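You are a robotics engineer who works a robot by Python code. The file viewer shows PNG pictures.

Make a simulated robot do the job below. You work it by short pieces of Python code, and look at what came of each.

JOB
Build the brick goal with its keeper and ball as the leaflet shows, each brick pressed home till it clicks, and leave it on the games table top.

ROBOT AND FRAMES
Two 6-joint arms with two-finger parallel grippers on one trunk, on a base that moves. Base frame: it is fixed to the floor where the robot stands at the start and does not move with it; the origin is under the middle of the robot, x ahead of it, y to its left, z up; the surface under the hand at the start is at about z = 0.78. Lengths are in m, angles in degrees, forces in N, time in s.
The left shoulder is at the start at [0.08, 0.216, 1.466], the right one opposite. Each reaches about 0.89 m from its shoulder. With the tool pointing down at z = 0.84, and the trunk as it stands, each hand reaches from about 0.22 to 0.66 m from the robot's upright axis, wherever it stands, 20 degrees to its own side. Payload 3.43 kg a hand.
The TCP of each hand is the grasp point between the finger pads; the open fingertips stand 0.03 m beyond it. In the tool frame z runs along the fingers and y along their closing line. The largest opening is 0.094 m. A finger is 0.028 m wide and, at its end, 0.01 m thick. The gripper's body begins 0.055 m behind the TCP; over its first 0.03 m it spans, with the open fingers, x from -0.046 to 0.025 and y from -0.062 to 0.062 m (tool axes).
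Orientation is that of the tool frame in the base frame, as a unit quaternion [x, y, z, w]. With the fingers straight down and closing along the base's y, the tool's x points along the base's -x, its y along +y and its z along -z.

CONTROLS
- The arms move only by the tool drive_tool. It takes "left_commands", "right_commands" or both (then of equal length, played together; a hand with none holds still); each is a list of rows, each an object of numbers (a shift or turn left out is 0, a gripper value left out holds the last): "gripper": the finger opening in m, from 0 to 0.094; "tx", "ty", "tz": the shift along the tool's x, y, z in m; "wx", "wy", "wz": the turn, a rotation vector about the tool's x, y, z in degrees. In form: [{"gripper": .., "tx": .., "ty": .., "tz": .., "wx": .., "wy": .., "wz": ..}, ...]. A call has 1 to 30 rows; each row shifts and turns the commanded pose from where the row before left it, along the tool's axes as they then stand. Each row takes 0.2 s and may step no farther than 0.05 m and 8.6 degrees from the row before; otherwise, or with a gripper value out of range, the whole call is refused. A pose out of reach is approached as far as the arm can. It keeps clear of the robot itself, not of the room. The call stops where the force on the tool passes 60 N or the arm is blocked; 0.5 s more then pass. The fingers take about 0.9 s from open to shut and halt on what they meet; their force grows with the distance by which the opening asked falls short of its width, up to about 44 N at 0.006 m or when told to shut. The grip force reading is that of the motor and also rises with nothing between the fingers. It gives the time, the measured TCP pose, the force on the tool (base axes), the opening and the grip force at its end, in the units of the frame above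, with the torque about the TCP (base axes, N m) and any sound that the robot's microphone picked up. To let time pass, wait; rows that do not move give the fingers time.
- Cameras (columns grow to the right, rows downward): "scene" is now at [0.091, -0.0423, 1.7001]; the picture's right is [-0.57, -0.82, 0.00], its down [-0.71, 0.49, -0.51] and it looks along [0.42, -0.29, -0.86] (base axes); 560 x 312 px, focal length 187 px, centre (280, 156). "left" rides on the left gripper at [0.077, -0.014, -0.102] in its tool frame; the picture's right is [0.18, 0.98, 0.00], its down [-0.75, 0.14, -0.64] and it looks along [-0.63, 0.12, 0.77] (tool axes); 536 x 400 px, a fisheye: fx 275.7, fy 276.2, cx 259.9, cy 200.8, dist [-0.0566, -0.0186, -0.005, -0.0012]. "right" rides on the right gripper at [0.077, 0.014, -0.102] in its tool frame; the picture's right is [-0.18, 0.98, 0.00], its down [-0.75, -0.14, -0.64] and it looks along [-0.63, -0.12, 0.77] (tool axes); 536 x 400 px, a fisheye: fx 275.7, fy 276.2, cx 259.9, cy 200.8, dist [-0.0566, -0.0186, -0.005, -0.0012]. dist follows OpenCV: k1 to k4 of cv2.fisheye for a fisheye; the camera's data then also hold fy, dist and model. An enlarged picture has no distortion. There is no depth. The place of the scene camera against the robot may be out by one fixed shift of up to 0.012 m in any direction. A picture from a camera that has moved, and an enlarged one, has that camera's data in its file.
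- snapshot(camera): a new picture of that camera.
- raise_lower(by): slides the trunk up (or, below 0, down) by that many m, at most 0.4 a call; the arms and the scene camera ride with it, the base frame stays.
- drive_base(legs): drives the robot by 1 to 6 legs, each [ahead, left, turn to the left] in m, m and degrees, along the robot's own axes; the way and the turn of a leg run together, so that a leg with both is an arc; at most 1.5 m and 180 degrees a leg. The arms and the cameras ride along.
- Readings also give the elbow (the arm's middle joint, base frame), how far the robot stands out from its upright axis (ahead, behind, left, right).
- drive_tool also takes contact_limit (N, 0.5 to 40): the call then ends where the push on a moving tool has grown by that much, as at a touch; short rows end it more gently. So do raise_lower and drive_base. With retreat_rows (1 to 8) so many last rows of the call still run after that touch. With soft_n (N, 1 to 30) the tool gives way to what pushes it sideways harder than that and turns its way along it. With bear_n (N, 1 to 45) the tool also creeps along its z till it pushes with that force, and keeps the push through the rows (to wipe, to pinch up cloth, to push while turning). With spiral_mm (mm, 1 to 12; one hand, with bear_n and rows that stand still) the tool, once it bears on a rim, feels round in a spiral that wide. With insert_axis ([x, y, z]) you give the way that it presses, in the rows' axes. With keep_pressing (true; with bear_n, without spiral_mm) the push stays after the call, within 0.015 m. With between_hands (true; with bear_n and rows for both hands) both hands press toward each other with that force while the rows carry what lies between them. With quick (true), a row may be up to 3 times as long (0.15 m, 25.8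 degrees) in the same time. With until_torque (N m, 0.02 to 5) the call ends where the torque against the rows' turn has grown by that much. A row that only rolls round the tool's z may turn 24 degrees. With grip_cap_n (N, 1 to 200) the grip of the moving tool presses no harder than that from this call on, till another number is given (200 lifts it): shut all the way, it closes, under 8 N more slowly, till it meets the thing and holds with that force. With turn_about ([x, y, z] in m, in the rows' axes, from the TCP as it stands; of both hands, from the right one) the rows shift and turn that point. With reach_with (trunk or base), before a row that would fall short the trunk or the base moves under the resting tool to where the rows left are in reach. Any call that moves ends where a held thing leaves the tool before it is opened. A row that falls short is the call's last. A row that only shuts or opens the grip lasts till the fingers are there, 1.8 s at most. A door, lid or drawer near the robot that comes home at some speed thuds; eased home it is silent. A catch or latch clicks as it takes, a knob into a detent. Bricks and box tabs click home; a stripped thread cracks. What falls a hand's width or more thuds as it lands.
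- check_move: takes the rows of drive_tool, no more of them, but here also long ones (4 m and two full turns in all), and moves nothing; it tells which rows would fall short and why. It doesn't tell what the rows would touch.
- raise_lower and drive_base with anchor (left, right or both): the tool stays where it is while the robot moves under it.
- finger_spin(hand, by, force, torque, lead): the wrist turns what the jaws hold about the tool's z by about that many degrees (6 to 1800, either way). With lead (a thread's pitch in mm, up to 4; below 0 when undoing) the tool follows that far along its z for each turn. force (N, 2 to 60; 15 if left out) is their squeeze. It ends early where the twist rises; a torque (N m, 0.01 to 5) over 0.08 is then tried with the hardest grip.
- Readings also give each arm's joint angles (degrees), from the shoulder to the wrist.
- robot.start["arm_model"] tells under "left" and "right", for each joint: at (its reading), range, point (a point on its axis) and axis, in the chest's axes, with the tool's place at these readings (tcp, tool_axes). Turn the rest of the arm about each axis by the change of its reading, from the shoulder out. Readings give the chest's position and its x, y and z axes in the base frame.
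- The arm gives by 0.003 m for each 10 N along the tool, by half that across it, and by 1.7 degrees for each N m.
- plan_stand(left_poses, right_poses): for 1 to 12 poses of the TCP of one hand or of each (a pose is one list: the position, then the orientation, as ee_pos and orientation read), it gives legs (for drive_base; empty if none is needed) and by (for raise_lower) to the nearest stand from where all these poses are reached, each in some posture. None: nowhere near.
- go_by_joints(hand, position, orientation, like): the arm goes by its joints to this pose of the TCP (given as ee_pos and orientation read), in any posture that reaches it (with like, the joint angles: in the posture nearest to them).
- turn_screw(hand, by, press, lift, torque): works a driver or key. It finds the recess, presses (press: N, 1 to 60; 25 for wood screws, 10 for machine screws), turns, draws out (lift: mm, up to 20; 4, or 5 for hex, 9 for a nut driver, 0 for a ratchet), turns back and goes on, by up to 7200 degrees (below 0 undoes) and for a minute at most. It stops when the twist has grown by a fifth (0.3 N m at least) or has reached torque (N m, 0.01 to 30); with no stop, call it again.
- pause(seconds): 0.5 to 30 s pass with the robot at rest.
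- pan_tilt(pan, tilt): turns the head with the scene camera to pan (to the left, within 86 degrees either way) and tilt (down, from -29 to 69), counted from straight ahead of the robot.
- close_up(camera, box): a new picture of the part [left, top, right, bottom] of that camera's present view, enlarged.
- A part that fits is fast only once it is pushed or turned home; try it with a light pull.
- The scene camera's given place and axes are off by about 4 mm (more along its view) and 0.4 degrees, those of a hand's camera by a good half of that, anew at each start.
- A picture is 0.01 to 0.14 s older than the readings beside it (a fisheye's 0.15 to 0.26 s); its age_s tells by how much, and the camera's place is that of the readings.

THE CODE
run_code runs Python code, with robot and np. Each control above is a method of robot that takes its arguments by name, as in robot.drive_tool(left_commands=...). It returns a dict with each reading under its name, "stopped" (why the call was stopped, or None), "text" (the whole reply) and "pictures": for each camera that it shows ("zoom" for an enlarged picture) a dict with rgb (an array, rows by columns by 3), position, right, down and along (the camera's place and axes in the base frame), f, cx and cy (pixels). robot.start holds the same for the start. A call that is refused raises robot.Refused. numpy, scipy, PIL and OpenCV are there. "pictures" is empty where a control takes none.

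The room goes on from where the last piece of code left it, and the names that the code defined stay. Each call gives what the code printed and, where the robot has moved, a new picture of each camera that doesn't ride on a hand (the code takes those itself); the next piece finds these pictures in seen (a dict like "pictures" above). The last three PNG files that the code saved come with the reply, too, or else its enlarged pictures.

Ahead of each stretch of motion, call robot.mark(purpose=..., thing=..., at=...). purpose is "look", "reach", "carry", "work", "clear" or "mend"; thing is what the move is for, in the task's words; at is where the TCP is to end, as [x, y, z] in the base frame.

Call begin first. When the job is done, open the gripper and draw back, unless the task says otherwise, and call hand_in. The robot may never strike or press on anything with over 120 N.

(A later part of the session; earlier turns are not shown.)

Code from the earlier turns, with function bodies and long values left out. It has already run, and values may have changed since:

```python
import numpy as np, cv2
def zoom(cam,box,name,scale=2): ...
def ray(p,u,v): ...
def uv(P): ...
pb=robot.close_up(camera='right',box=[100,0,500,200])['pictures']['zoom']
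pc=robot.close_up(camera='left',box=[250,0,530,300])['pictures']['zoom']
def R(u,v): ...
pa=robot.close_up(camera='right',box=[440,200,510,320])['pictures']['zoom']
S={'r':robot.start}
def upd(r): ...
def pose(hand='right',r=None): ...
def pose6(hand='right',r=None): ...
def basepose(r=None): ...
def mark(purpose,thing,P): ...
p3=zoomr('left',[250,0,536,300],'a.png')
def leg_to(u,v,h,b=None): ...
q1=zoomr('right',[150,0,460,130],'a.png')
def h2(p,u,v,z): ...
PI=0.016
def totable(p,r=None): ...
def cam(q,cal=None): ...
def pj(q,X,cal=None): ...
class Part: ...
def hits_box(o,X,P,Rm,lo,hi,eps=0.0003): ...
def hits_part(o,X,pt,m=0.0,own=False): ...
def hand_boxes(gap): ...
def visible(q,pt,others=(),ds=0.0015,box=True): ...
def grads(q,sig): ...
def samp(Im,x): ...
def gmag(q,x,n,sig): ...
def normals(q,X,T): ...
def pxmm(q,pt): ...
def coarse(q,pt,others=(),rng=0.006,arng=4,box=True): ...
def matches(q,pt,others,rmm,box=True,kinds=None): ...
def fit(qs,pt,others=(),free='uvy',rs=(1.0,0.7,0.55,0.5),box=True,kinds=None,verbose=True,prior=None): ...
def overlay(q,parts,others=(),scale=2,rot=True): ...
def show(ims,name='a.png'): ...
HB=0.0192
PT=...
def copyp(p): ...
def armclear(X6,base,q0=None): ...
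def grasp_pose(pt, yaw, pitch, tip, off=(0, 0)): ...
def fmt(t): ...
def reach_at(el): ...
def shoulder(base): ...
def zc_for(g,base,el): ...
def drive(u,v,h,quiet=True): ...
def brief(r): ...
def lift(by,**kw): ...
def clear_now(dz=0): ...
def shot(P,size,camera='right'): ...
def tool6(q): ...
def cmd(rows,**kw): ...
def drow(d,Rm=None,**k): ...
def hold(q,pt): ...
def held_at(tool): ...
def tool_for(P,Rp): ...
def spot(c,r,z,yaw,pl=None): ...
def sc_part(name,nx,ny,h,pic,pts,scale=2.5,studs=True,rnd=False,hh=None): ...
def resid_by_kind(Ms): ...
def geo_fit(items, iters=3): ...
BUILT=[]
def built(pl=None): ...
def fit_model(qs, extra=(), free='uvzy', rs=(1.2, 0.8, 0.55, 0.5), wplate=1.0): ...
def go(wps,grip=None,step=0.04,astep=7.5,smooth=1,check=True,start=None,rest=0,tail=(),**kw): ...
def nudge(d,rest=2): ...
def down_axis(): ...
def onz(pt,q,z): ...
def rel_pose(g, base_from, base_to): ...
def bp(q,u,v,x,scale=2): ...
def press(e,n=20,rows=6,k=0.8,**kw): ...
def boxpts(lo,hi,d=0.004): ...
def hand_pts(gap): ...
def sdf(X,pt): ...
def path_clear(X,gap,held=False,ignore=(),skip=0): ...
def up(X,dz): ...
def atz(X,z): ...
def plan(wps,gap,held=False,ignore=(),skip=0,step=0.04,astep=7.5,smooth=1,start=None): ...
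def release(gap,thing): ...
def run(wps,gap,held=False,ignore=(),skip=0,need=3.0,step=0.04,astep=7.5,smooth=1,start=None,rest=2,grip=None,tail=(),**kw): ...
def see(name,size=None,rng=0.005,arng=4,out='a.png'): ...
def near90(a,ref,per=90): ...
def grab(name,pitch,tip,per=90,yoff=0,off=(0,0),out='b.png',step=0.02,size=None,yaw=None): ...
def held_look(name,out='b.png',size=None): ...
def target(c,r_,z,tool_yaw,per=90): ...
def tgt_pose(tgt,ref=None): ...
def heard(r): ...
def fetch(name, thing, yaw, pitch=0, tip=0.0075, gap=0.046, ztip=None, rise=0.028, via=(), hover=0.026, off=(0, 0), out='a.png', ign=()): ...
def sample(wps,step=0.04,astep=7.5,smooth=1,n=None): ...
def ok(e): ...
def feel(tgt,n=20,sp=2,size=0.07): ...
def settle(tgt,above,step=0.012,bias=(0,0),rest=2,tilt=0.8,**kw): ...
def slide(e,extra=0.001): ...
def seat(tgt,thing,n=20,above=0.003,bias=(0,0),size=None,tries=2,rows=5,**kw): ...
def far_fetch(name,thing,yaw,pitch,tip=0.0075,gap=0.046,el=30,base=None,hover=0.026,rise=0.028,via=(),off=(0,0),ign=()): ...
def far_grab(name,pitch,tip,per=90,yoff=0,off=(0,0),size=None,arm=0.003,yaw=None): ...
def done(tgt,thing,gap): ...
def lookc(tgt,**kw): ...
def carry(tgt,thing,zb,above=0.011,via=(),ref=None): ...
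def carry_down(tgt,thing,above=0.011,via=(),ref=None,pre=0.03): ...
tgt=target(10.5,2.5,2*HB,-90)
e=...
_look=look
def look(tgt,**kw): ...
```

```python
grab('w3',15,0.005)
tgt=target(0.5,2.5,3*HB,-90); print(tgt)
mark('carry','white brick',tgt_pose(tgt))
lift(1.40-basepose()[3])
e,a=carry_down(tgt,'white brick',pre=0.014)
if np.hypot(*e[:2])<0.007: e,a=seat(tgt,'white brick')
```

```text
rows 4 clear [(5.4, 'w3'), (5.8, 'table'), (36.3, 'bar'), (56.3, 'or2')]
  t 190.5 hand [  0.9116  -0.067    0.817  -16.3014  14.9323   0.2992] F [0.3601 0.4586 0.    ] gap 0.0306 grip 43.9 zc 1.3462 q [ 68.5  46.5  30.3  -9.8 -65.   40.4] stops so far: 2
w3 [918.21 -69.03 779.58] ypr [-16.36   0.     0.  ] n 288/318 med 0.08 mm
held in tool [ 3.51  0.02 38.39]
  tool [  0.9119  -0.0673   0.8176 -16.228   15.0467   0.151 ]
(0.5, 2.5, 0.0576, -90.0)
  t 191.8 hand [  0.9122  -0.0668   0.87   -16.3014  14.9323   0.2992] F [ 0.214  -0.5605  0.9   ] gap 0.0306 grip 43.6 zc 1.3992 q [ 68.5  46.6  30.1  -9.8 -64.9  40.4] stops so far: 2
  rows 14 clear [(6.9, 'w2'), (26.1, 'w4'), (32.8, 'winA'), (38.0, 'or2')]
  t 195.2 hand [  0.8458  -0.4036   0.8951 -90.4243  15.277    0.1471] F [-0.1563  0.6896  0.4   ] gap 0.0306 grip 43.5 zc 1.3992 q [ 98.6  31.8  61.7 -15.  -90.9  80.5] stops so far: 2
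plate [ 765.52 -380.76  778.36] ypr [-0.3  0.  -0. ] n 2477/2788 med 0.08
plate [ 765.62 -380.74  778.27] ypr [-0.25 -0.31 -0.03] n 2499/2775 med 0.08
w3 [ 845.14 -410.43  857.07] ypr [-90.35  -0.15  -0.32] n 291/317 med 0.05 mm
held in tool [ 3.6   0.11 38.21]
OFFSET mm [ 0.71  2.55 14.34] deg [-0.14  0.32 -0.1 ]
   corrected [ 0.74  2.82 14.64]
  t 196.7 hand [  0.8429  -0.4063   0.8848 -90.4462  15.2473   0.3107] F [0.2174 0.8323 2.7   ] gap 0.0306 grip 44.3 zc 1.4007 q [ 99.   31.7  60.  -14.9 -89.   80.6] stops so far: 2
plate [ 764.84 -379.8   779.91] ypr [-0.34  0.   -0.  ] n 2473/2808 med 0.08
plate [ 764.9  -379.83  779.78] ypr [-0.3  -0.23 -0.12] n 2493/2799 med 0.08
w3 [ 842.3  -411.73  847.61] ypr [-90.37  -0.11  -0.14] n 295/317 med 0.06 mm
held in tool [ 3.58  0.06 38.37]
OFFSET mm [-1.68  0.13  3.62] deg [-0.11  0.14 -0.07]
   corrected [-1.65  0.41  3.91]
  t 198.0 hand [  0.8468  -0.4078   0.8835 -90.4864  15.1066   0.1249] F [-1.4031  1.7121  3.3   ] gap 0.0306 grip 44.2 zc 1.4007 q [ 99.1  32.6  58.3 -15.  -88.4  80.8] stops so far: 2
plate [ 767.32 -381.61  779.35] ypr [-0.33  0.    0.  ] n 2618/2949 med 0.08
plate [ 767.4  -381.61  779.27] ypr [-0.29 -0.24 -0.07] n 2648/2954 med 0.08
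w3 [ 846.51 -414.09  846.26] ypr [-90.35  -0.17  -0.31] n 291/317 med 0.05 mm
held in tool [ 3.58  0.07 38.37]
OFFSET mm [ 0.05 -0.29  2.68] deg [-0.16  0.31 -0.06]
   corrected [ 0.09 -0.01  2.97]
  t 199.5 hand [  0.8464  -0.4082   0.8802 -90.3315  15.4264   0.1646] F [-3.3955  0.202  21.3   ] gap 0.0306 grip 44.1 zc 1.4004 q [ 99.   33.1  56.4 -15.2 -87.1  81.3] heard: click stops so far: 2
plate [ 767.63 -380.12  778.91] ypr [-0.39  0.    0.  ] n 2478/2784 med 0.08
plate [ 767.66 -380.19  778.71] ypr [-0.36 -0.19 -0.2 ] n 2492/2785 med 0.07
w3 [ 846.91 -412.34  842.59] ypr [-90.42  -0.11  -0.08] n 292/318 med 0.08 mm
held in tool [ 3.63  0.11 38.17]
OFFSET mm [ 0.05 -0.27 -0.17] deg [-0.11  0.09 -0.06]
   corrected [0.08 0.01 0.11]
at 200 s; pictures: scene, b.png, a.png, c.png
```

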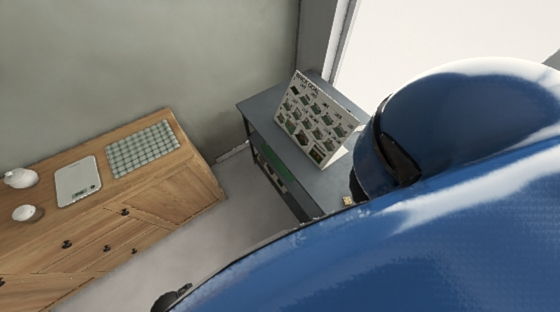

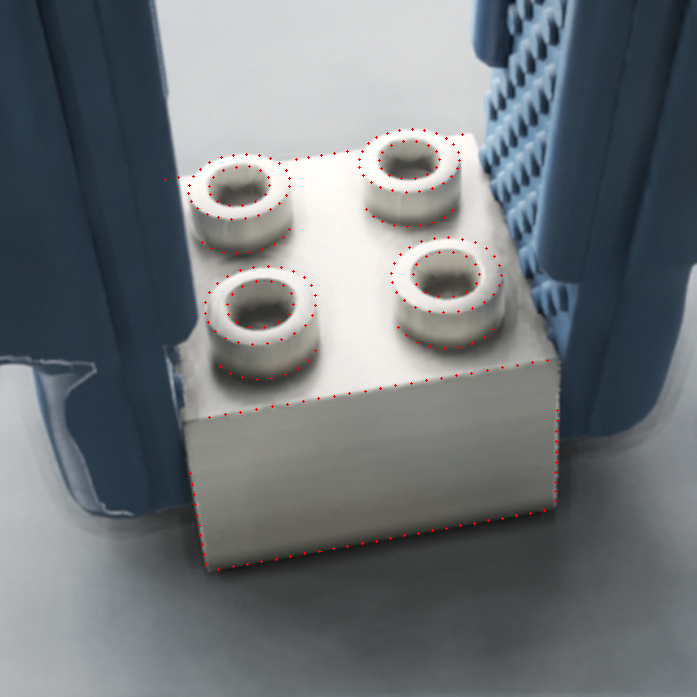

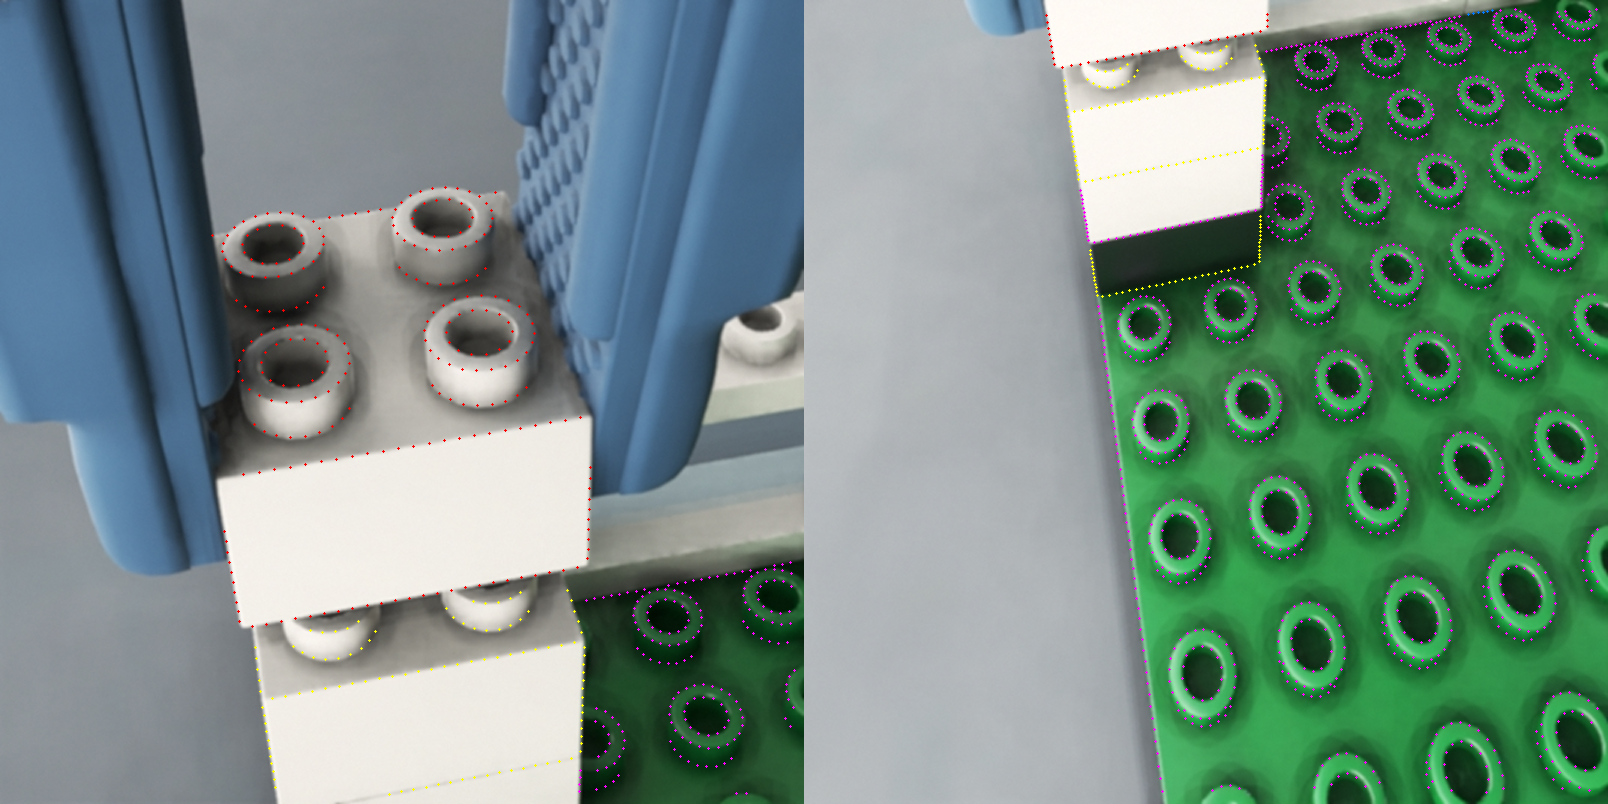

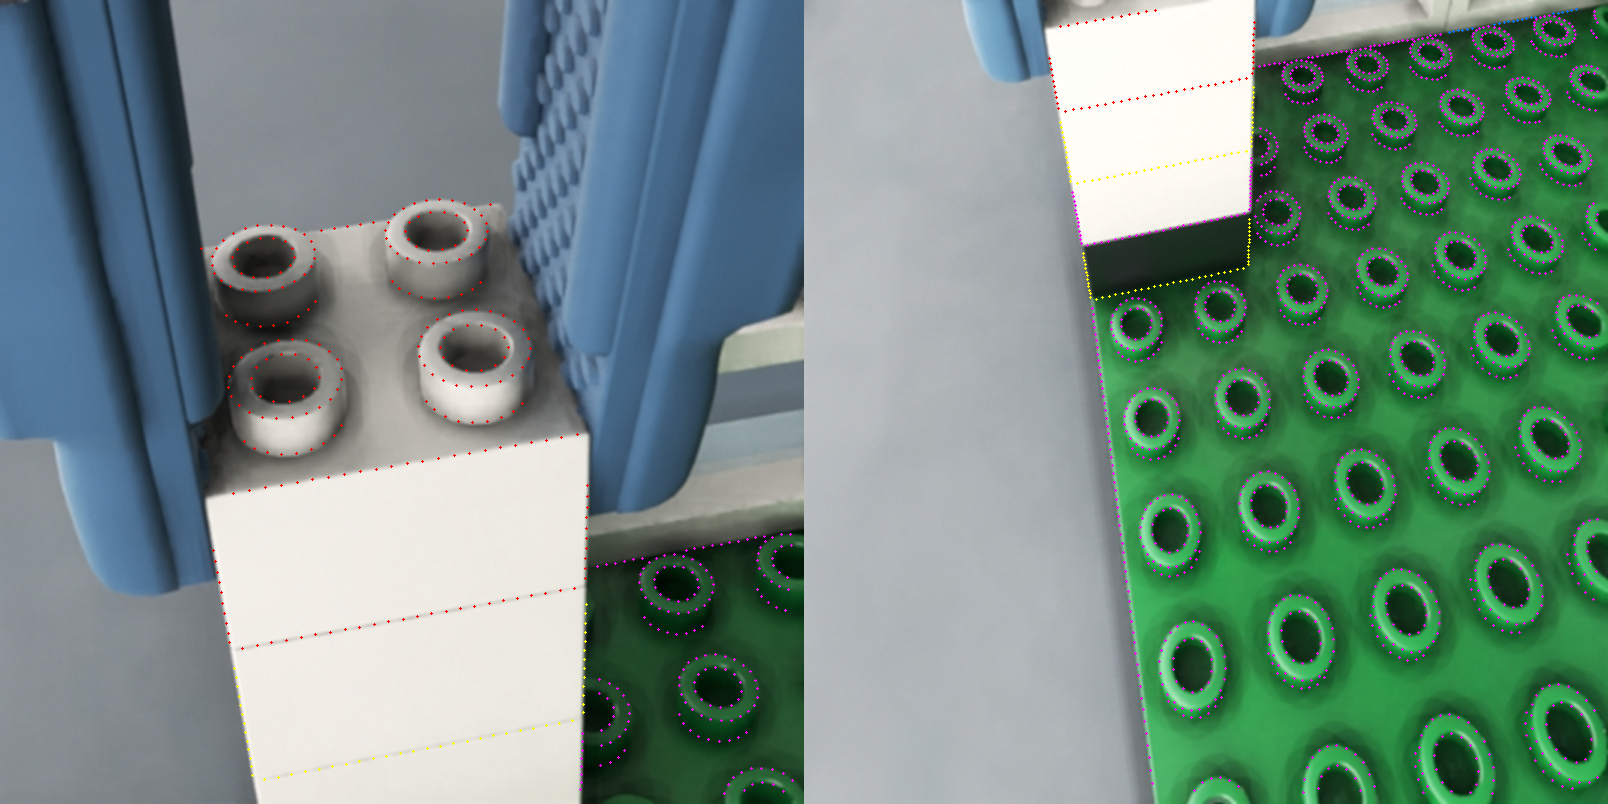

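```python
assert ok(e)
for (u_,v_),vv in (((1072,885),0.0537),((375,1072),0.3031)):
    o,d=ray(q1,*R(u_,v_)); o=uv(o); d=uv(d); print('gusset',o+d*(vv-o[1])/d[1])
for base in ([0.096,0.10,89.5],[0.096,0.05,89.5]):
    for pitch in (-10,-15,-20,-25):
        g=grasp_pose(PT['w6'],6.7,pitch,0.004)
        for el in (16,22):
            zc=zc_for(g,base,el); print(base[1],pitch,el,round(zc,3),fmt(armclear(g,base+[zc])),' hover',fmt(armclear(up(g,0.045),base+[zc+0.045]))[-75:])
```

```text
gusset [0.6736 0.0537 0.9295]
gusset [0.6874 0.3031 0.9023]
0.1 -10 16 1.462 q [ 76.  42.  16.   1. -68.   6.] err 0.0000 {'fore': 0.045, 'upper': 0.205, 'wrist': 0.111, 'hand': 0.013}  hover ] err 0.0000 {'fore': 0.083, 'upper': 0.243, 'wrist': 0.121, 'hand': 0.019}
0.1 -10 22 1.459 q [ 76.  39.  22.   1. -71.   6.] err 0.0000 {'fore': 0.037, 'upper': 0.199, 'wrist': 0.111, 'hand': 0.013}  hover ] err 0.0000 {'fore': 0.077, 'upper': 0.236, 'wrist': 0.121, 'hand': 0.019}
0.1 -15 16 1.435 q [ 77.  45.  16.   2. -75.   5.] err 0.0000 {'fore': 0.047, 'upper': 0.187, 'wrist': 0.122, 'hand': 0.021}  hover .] err 0.0000 {'fore': 0.085, 'upper': 0.226, 'wrist': 0.132, 'hand': 0.03}
0.1 -15 22 1.432 q [ 77.  42.  22.   2. -79.   6.] err 0.0000 {'fore': 0.037, 'upper': 0.18, 'wrist': 0.122, 'hand': 0.021}  hover .] err 0.0000 {'fore': 0.078, 'upper': 0.217, 'wrist': 0.132, 'hand': 0.03}
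0.1 -20 16 1.405 q [ 77.  47.  16.   2. -83.   5.] err 0.0000 {'fore': 0.044, 'upper': 0.166, 'wrist': 0.132, 'hand': 0.032}  hover ] err 0.0000 {'fore': 0.084, 'upper': 0.205, 'wrist': 0.142, 'hand': 0.042}
0.1 -20 22 1.401 q [ 77.  45.  22.   2. -86.   5.] err 0.0000 {'fore': 0.033, 'upper': 0.159, 'wrist': 0.132, 'hand': 0.032}  hover ] err 0.0000 {'fore': 0.074, 'upper': 0.196, 'wrist': 0.142, 'hand': 0.042}
0.1 -25 16 1.37 q [ 77.  50.  16.   2. -91.   5.] err 0.0000 {'fore': 0.037, 'upper': 0.144, 'wrist': 0.142, 'hand': 0.044}  hover ] err 0.0000 {'fore': 0.078, 'upper': 0.183, 'wrist': 0.152, 'hand': 0.054}
0.1 -25 22 1.366 q [ 77.  47.  22.   2. -94.   5.] err 0.0000 {'fore': 0.025, 'upper': 0.136, 'wrist': 0.142, 'hand': 0.044}  hover ] err 0.0000 {'fore': 0.067, 'upper': 0.172, 'wrist': 0.152, 'hand': 0.054}
0.05 -10 16 1.446 q [ 71.  44.  16.   2. -69.  11.] err 0.0000 {'fore': 0.043, 'upper': 0.198, 'wrist': 0.111, 'hand': 0.013}  hover ] err 0.0000 {'fore': 0.081, 'upper': 0.237, 'wrist': 0.121, 'hand': 0.019}
0.05 -10 22 1.443 q [ 71.  41.  22.   2. -73.  11.] err 0.0000 {'fore': 0.035, 'upper': 0.192, 'wrist': 0.111, 'hand': 0.013}  hover ] err 0.0000 {'fore': 0.074, 'upper': 0.228, 'wrist': 0.121, 'hand': 0.019}
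0.05 -15 16 1.418 q [ 72.  46.  16.   3. -77.  10.] err 0.0000 {'fore': 0.043, 'upper': 0.18, 'wrist': 0.122, 'hand': 0.021}  hover .] err 0.0000 {'fore': 0.083, 'upper': 0.218, 'wrist': 0.132, 'hand': 0.03}
0.05 -15 22 1.414 q [ 72.  44.  22.   3. -80.  10.] err 0.0000 {'fore': 0.034, 'upper': 0.173, 'wrist': 0.122, 'hand': 0.021}  hover .] err 0.0000 {'fore': 0.074, 'upper': 0.209, 'wrist': 0.132, 'hand': 0.03}
0.05 -20 16 1.386 q [ 72.  49.  16.   4. -85.  10.] err 0.0000 {'fore': 0.04, 'upper': 0.159, 'wrist': 0.132, 'hand': 0.032}  hover .] err 0.0000 {'fore': 0.08, 'upper': 0.197, 'wrist': 0.142, 'hand': 0.042}
0.05 -20 22 1.382 q [ 72.  47.  22.   4. -88.  10.] err 0.0000 {'fore': 0.029, 'upper': 0.151, 'wrist': 0.132, 'hand': 0.032}  hover .] err 0.0000 {'fore': 0.07, 'upper': 0.187, 'wrist': 0.142, 'hand': 0.042}
0.05 -25 16 1.349 q [ 72.  52.  16.   4. -93.  10.] err 0.0000 {'fore': 0.032, 'upper': 0.136, 'wrist': 0.142, 'hand': 0.044}  hover ] err 0.0000 {'fore': 0.073, 'upper': 0.174, 'wrist': 0.152, 'hand': 0.054}
0.05 -25 22 1.345 q [ 72.  49.  22.   4. -96.  10.] err 0.0000 {'fore': 0.019, 'upper': 0.128, 'wrist': 0.142, 'hand': 0.044}  hover ] err 0.0000 {'fore': 0.062, 'upper': 0.163, 'wrist': 0.152, 'hand': 0.054}
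at 200 s; pictures: none, as the robot has not moved
```

```python
def at_u(p,x,y,u0):
    o,d=ray(p,*R(x,y)); o=uv(o); d=uv(d); return o+d*(u0-o[0])/d[0]
for u0 in (0.686,0.692):
    print(u0,at_u(pc,830,344,u0),at_u(pc,1000,362,u0),at_u(p3,890,211,u0),at_u(p3,1060,205,u0),at_u(pb,168,10,u0),at_u(pa,246,581,u0),at_u(pa,400,585,u0))
o,d=ray(pc,*R(753,706)); print('BR by left cam on table',uv(o+d*(0.782-o[2])/d[2]))
zs=zoom('scene',[270,55,380,175],'a.png')
for base in ([0.096,0.11,89.5],[0.106,0.11,89.5]):
  for tip in (0.004,0.008):
    for pitch in (-13,-17):
        g=grasp_pose(PT['w6'],6.7,pitch,tip)
        for el in (13,18):
            zc=zc_for(g,base,el); print(base[0],tip,pitch,el,round(zc,3),fmt(armclear(g,base+[zc])))
```

```text
0.686 [0.686  0.073  1.0436] [ 0.686  -0.0064  1.0442] [0.686  0.1298 1.0429] [ 0.686  -0.0076  1.0439] [0.686  0.3867 1.0482] [0.686  0.3864 1.0484] [0.686  0.2629 1.0486]
0.692 [0.692  0.0717 1.0426] [ 0.692  -0.0093  1.0432] [0.692  0.1289 1.0431] [ 0.692  -0.0099  1.0441] [0.692  0.397  1.0475] [0.692  0.3968 1.0477] [0.692  0.2712 1.0479]
BR by left cam on table [ 0.5403 -0.0383  0.782 ]
a.png 2.60 times; it has an f, cx and cy of its own (312, 560, 3) 486.7 163.0 262.6
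0.096 0.004 -13 13 1.45 q [ 78.  45.  12.   1. -70.   5.] err 0.0000 {'fore': 0.051, 'upper': 0.198, 'wrist': 0.118, 'hand': 0.017}
0.096 0.004 -13 18 1.448 q [ 78.  42.  18.   1. -73.   5.] err 0.0000 {'fore': 0.044, 'upper': 0.193, 'wrist': 0.118, 'hand': 0.017}
0.096 0.004 -17 13 1.427 q [ 78.  47.  12.   1. -76.   4.] err 0.0000 {'fore': 0.051, 'upper': 0.184, 'wrist': 0.126, 'hand': 0.025}
0.096 0.004 -17 18 1.425 q [ 78.  44.  18.   1. -79.   4.] err 0.0000 {'fore': 0.043, 'upper': 0.177, 'wrist': 0.126, 'hand': 0.025}
0.096 0.008 -13 13 1.453 q [ 78.  45.  12.   1. -70.   5.] err 0.0000 {'fore': 0.055, 'upper': 0.202, 'wrist': 0.119, 'hand': 0.018}
0.096 0.008 -13 18 1.452 q [ 78.  42.  18.   1. -73.   5.] err 0.0000 {'fore': 0.048, 'upper': 0.196, 'wrist': 0.119, 'hand': 0.018}
0.096 0.008 -17 13 1.43 q [ 78.  47.  12.   1. -76.   4.] err 0.0000 {'fore': 0.055, 'upper': 0.187, 'wrist': 0.127, 'hand': 0.027}
0.096 0.008 -17 18 1.429 q [ 78.  45.  18.   1. -79.   4.] err 0.0000 {'fore': 0.047, 'upper': 0.18, 'wrist': 0.127, 'hand': 0.027}
0.106 0.004 -13 13 1.461 q [ 77.  43.  12.   1. -69.   5.] err 0.0000 {'fore': 0.054, 'upper': 0.201, 'wrist': 0.118, 'hand': 0.017}
0.106 0.004 -13 18 1.46 q [ 77.  41.  18.   1. -72.   5.] err 0.0000 {'fore': 0.047, 'upper': 0.195, 'wrist': 0.118, 'hand': 0.017}
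0.106 0.004 -17 13 1.439 q [ 78.  46.  12.   2. -75.   5.] err 0.0000 {'fore': 0.055, 'upper': 0.186, 'wrist': 0.126, 'hand': 0.025}
0.106 0.004 -17 18 1.438 q [ 78.  43.  18.   2. -78.   5.] err 0.0000 {'fore': 0.047, 'upper': 0.18, 'wrist': 0.126, 'hand': 0.025}
0.106 0.008 -13 13 1.465 q [ 77.  44.  12.   1. -69.   5.] err 0.0000 {'fore': 0.058, 'upper': 0.204, 'wrist': 0.119, 'hand': 0.018}
0.106 0.008 -13 18 1.463 q [ 77.  41.  18.   1. -72.   5.] err 0.0000 {'fore': 0.051, 'upper': 0.198, 'wrist': 0.119, 'hand': 0.018}
0.106 0.008 -17 13 1.442 q [ 78.  46.  12.   2. -75.   5.] err 0.0000 {'fore': 0.058, 'upper': 0.189, 'wrist': 0.127, 'hand': 0.027}
0.106 0.008 -17 18 1.441 q [ 78.  43.  18.   2. -78.   5.] err 0.0000 {'fore': 0.051, 'upper': 0.183, 'wrist': 0.127, 'hand': 0.027}
at 200 s; pictures: a.png
```

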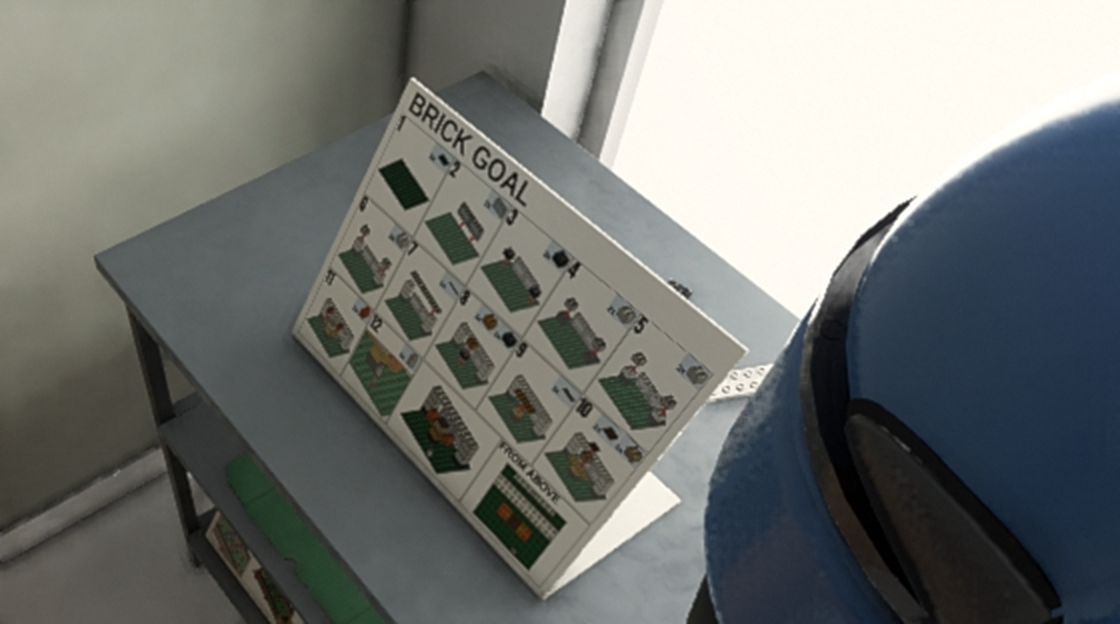

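```python
done(tgt,'white brick',0.042)
cmd(S['pre']); S['pre']=[]
base=[0.101,0.105,89.5]; g=grasp_pose(PT['w6'],6.7,-16,0.006); zc=zc_for(g,base,17); print(zc,fmt(armclear(g,base+[zc])))
lift(zc+0.045-basepose()[3])
mark('reach','white brick',g)
pre=rel_pose(g,base+[zc],basepose()); print(pre)
run([pre],0.046,grip=0.046,rest=0)
print([round(float(armclear(pre+[0,dv,0,0,0,0],basepose()+[0.006,dv,0,0])[2]['hand']),3) for dv in (0,0.1,0.15,0.2,0.25,0.3,0.35,0.4,0.45)])
```

```text
t 200.4 hand [  0.8465  -0.4083   0.8803 -90.3271  15.2686   0.1339] F [-1.3928  0.0033  2.5   ] gap 0.0306 grip 44.4 zc 1.3988 q [ 99.1  32.6  57.8 -15.1 -87.8  81. ] stops so far: 2
  t 201.2 hand [  0.8471  -0.4076   0.8791 -90.3271  15.2686   0.1339] F [0.1596 0.7032 0.4   ] gap 0.0425 grip 0.1 zc 1.4005 q [ 99.1  32.5  57.6 -15.1 -87.6  81. ] stops so far: 2
1.43829912909533 q [ 77.  44.  17.   2. -77.   5.] err 0.0000 {'fore': 0.049, 'upper': 0.185, 'wrist': 0.125, 'hand': 0.024}
  t 202.8 hand [  0.8465  -0.4075   0.9645 -90.3271  15.2686   0.1339] F [ 0.445  -0.0441 -0.3   ] gap 0.0425 grip 0.0 zc 1.4824 q [ 99.   32.6  57.5 -15.1 -87.5  81.1] stops so far: 2
[  0.7778  -0.1558   0.8621   6.6125 -16.       0.    ]
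  rows 16 clear [(32.9, 'yel'), (39.4, 'pl6'), (49.6, 'table'), (55.4, 'w3')]
  t 206.3 hand [  0.7783  -0.1571   0.8586   6.4007 -15.8923   0.0657] F [-0.0713  0.1868  0.1   ] gap 0.0463 grip 0.2 zc 1.4824 q [ 77.4  44.2  15.6   1.5 -75.7   4.9] stops so far: 2
[0.099, 0.035, 0.036, 0.027, 0.035, 0.038, 0.039, 0.039, 0.028]
at 206 s; pictures: scene
```

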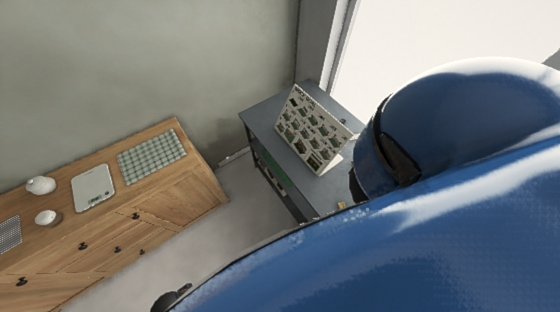

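```python
drive(0.101,0.10,89.5)
print(clear_now(),clear_now(g[2]-pose6()[2]))
pt=see('w6',rng=0.007); t6=tool6(S['q']); g=grasp_pose(pt,pt.ypr()[0],-16,0.006); print(t6,g,g-t6)
```

```text
drive: stopped None base [ 0.1037  0.0792 89.0677  1.4825] hand [  0.7889   0.2578   0.8589   6.0638 -16.0136   0.1185]
(np.float64(0.08841631488080798), array([-0.0004, -0.    ,  0.0015])) (np.float64(0.05323595904225411), array([-0.0004, -0.    ,  0.0015]))
w6 [779.46 286.53 781.19] ypr [6.56 0.   0.  ] n 245/266 med 0.04 mm
[  0.7891   0.2602   0.8613   6.1653 -16.0057   0.0894] [  0.7863   0.2873   0.8199   6.5638 -16.       0.    ] [-0.0028  0.0271 -0.0414  0.3985  0.0057 -0.0894]
at 210 s; pictures: scene, a.png
```

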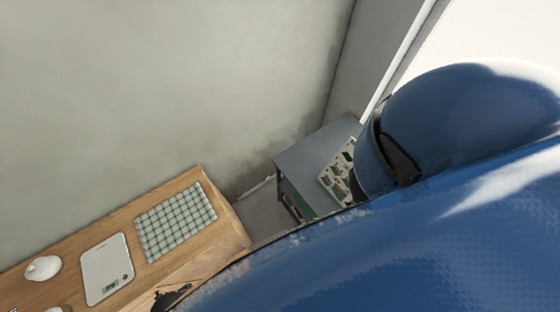

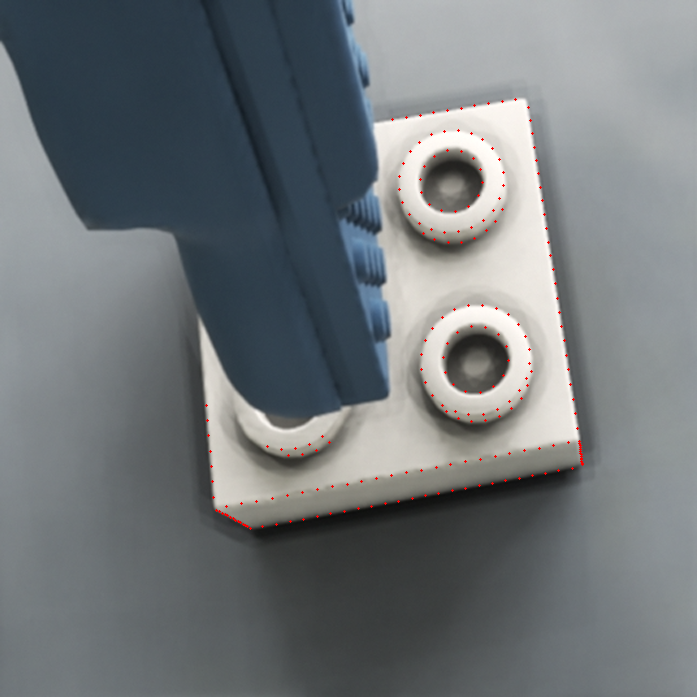

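```python
def keepL(d,dL=0.0):
    b=basepose(); P,Rm=pose(); w=P-0.205*Rm[:,2]-shoulder(b); L=np.linalg.norm(w)+dL; h=np.linalg.norm(w[:2]+d[:2]); return -np.sqrt(L*L-h*h)-w[2]
d=(g-t6)[:3]; dz=keepL(d,0.0001); print(dz)
go([t6+[d[0],d[1],dz,0,0,0]],start=t6,step=0.012,rest=2)
pt=see('w6'); t6=tool6(S['q']); g=grasp_pose(pt,pt.ypr()[0],-16,0.006); d=(g-t6)[:3]; print(g-t6,clear_now(d[2]))
```

```text
0.004166370727450741
  t 211.6 hand [  0.7851   0.288    0.8644   6.0474 -15.9989   0.0014] F [ 0.0221  0.2225 -0.2   ] gap 0.0463 grip 0.0 zc 1.4820 q [ 74.4  44.4  16.3   2.4 -76.6   7.7] stops so far: 2
w6 [778.57 288.83 780.1 ] ypr [6.68 0.   0.  ] n 368/395 med 0.04 mm
[-0.0001  0.0004 -0.046   0.5378  0.0187  0.0444] (np.float64(0.049862123126470904), array([ 0.0011, -0.0001,  0.0001]))
at 212 s; pictures: scene, a.png
```

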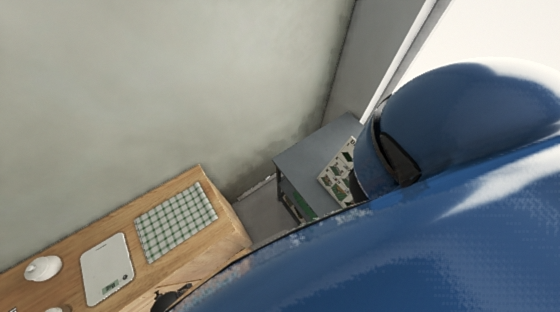

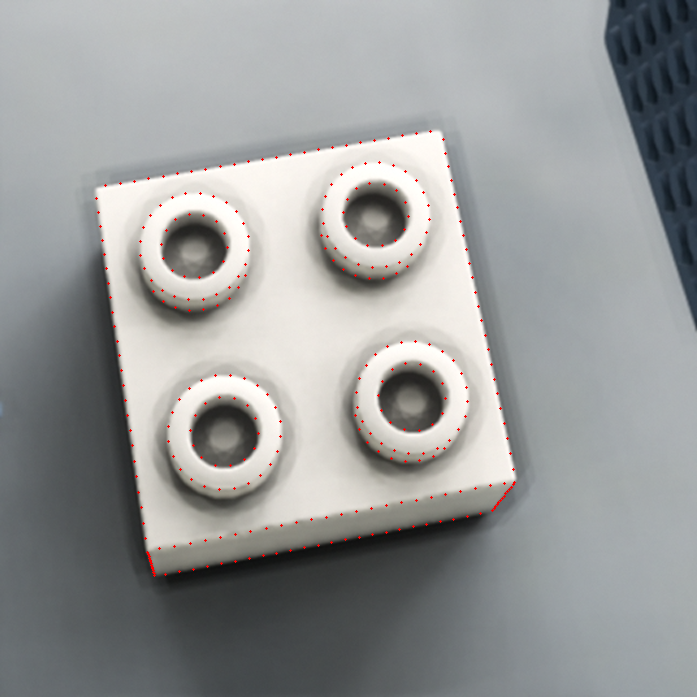

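```python
lift(d[2]+0.001); print(clear_now())
Rm=S['q']['tool'][1]
r=cmd([drow([0,0,-0.001],Rm),dict(gripper=0.0),dict(tx=0.0)]); print(clear_now())
held_look('w6')
zs2=zoom('scene',[300,115,370,215],'a.png')
```

```text
t 212.8 hand [  0.784    0.2872   0.8204   6.0474 -15.9989   0.0014] F [-0.0934 -0.0357  0.9   ] gap 0.0463 grip 0.1 zc 1.4374 q [ 74.4  44.4  16.3   2.4 -76.6   7.7] stops so far: 2
(np.float64(0.05001161813072282), array([ 0.    ,  0.0009, -0.0005]))
  t 214.2 hand [  0.7854   0.2877   0.819    6.0474 -15.9989   0.0014] F [-0.53    0.5469  0.4   ] gap 0.0304 grip 43.8 zc 1.4373 q [ 74.4  45.2  14.5   2.4 -75.6   7.7] stops so far: 2
(np.float64(0.052188543038858844), array([-0.0011,  0.0007,  0.0002]))
w6 [777.64 288.06 780.22] ypr [6.01 0.   0.  ] n 298/341 med 0.05 mm
held in tool [-3.91  0.06 39.58]
  tool [  0.7848   0.2887   0.8193   6.0742 -16.0951   0.0517]
a.png 3.12 times; it has an f, cx and cy of its own (312, 560, 3) 584.0 108.4 127.9
at 214 s; pictures: scene, b.png, a.png
```

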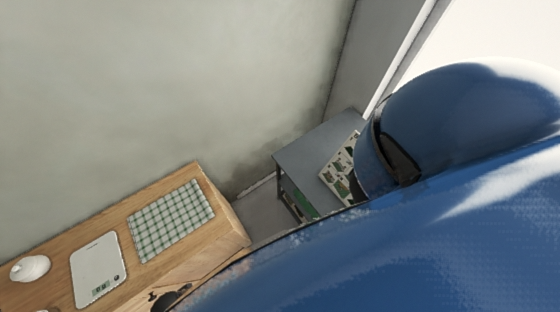

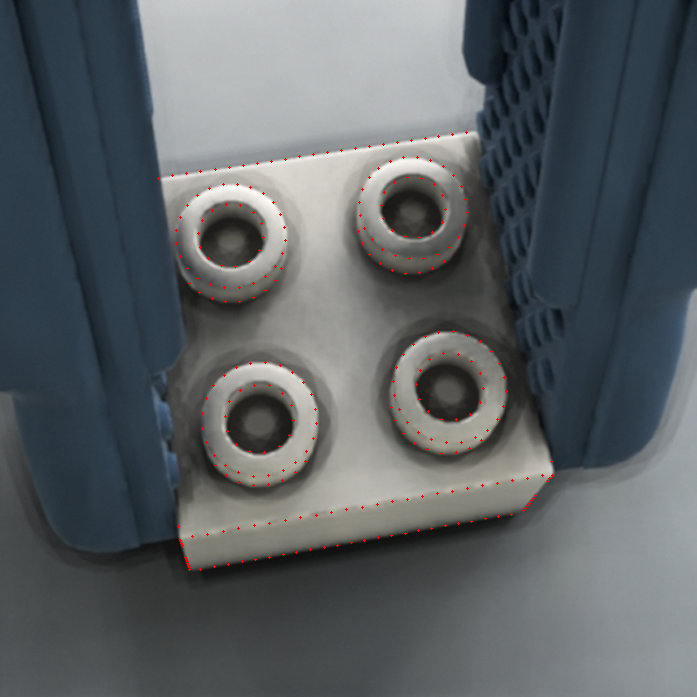

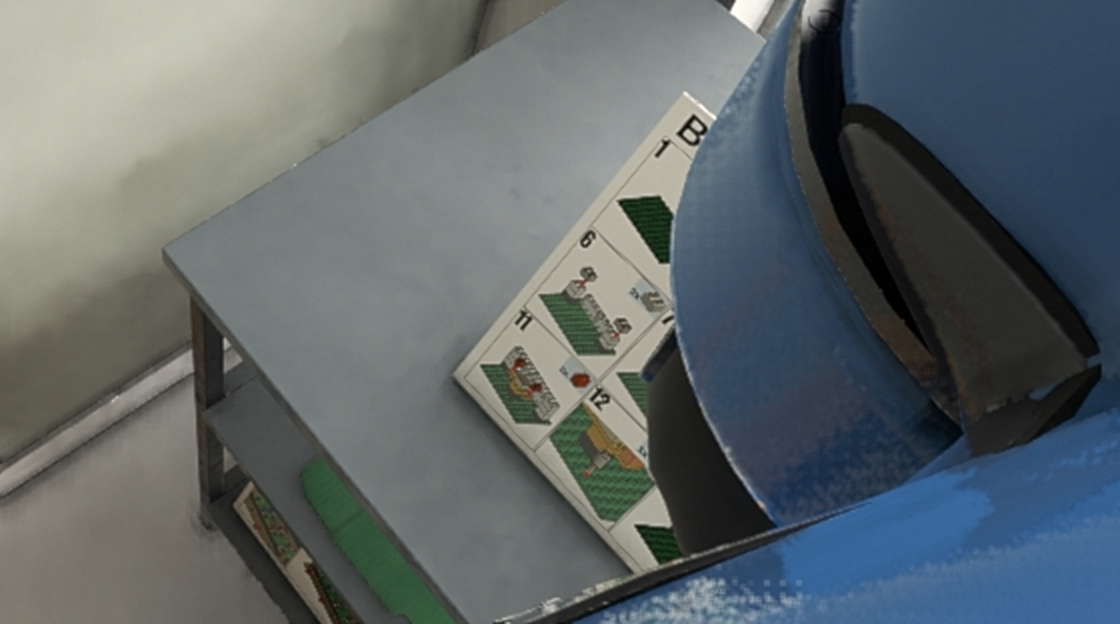

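```python
tgt=target(10.5,2.5,3*HB,-90); print(tgt)
mark('carry','white brick',tgt_pose(tgt))
lift(0.045)
drive(0.098,-0.485,89.5)
e,a=carry_down(tgt,'white brick',pre=0.012,via=[[0.745,-0.33,0.895,-35,-16,0]])
```

```text
(10.5, 2.5, 0.0576, -90.0)
  t 215.3 hand [  0.7845   0.2878   0.8624   6.0452 -16.1114  -0.0138] F [ 0.3075 -0.5248  0.1   ] gap 0.0304 grip 43.8 zc 1.4815 q [ 74.5  44.5  15.9   2.4 -76.3   7.7] stops so far: 2
drive: stopped None base [ 0.1076 -0.4737 91.6316  1.481 ] hand [  0.7791  -0.2378   0.8643   8.5871 -16.069   -0.1144]
  rows 17 clear [(6.9, 'w7'), (26.1, 'w1'), (32.8, 'winB'), (35.6, 'pl6')]
  t 222.6 hand [  0.6864  -0.4221   0.8929 -90.0959 -16.1041  -0.0912] F [ 0.7661 -0.8849  0.3   ] gap 0.0304 grip 43.8 zc 1.4834 q [105.    3.4  87.5  15.6 -94.5  77.5] stops so far: 2
plate [ 766.89 -381.51  780.67] ypr [-0.39  0.   -0.  ] n 2849/3182 med 0.08
plate [ 766.86 -381.55  780.7 ] ypr [-0.4   0.11 -0.25] n 2861/3178 med 0.07
w6 [ 686.97 -413.27  854.48] ypr [-90.18   0.04  -0.05] n 282/337 med 0.05 mm
held in tool [-4.04  0.06 39.78]
OFFSET mm [-0.11 -1.29  9.67] deg [0.04 0.05 0.22]
   corrected [-0.08 -1.2  10.06]
at 223 s; pictures: scene, a.png
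```

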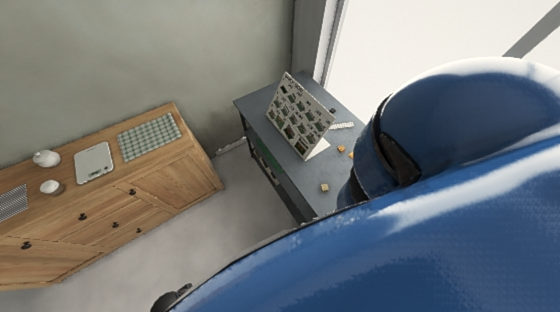

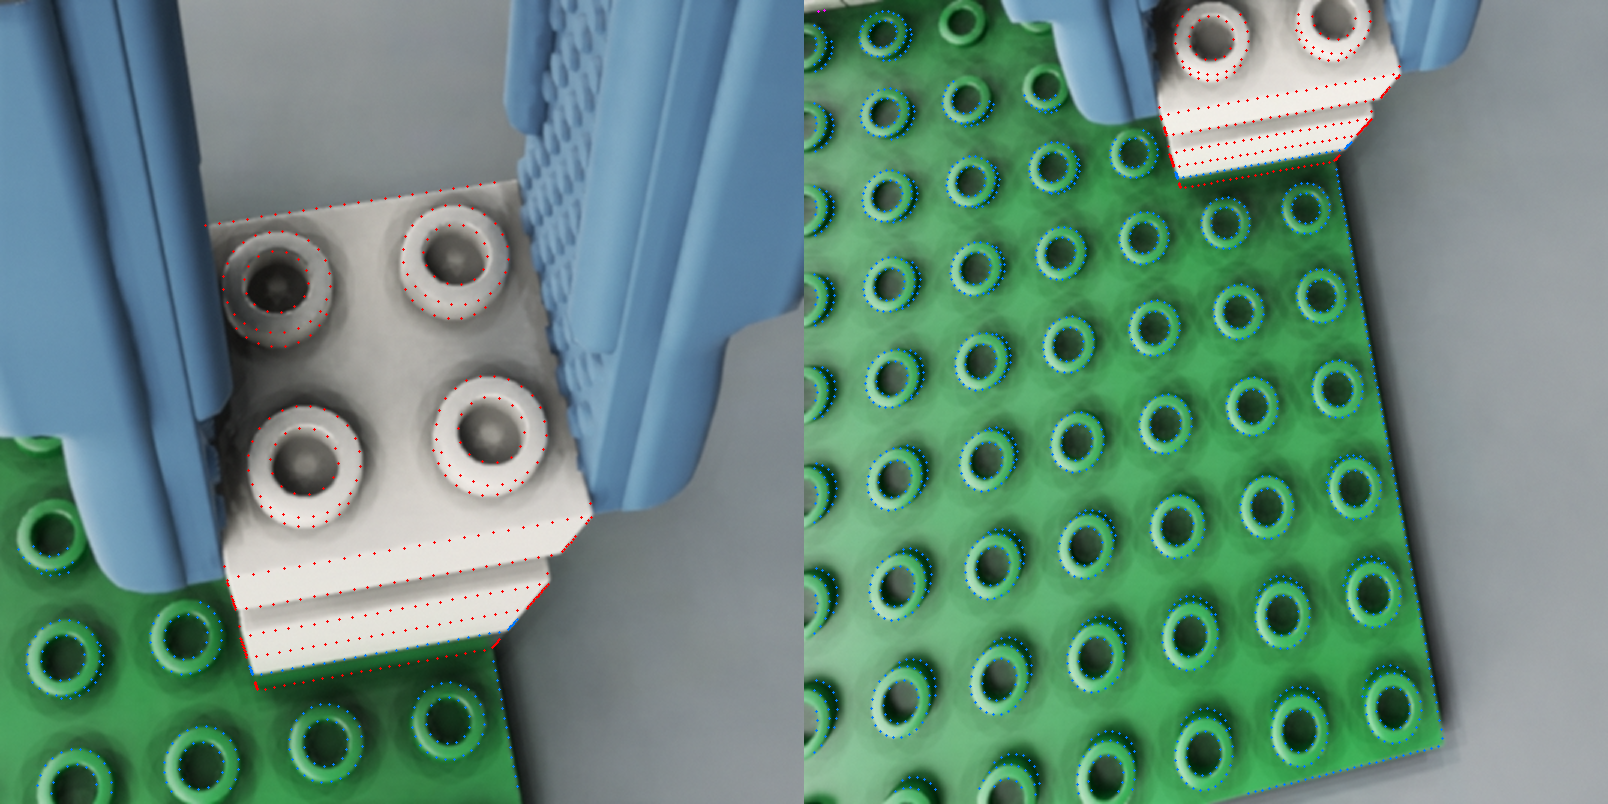

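```python
e,a=seat(tgt,'white brick')
```

```text
t 223.9 hand [  0.6871  -0.4216   0.8868 -90.0915 -15.9463  -0.0608] F [ 1.082  -0.8713  1.1   ] gap 0.0304 grip 44.2 zc 1.4834 q [104.8   3.4  86.2  15.5 -93.3  77.3] stops so far: 2
plate [ 767.96 -381.23  779.4 ] ypr [-0.46  0.   -0.  ] n 2696/3005 med 0.07
plate [ 767.91 -381.27  779.38] ypr [-0.46  0.18 -0.22] n 2753/3014 med 0.07
w6 [ 688.09 -412.08  846.67] ypr [-90.3    0.04   0.13] n 289/336 med 0.07 mm
held in tool [-4.14  0.05 39.93]
OFFSET mm [-0.26 -0.32  3.1 ] deg [ 0.04 -0.13  0.17]
   corrected [-0.23 -0.22  3.49]
  t 225.3 hand [  0.6859  -0.421    0.8836 -90.4266 -16.399    0.0579] F [-0.9003  1.7971 19.2   ] gap 0.0304 grip 44.4 zc 1.4820 q [105.1   3.8  84.8  16.  -92.4  77. ] heard: click stops so far: 2
plate [ 765.79 -381.21  780.47] ypr [-0.37  0.   -0.  ] n 2784/3103 med 0.07
plate [ 765.77 -381.23  780.48] ypr [-0.38  0.07 -0.15] n 2841/3108 med 0.07
w6 [ 685.69 -412.37  844.45] ypr [-90.41   0.4    0.17] n 259/338 med 0.05 mm
held in tool [-4.01  0.07 39.73]
OFFSET mm [-0.16 -0.25 -0.1 ] deg [ 0.39 -0.18 -0.03]
   corrected [-0.13 -0.15  0.28]
at 225 s; pictures: scene, c.png
```

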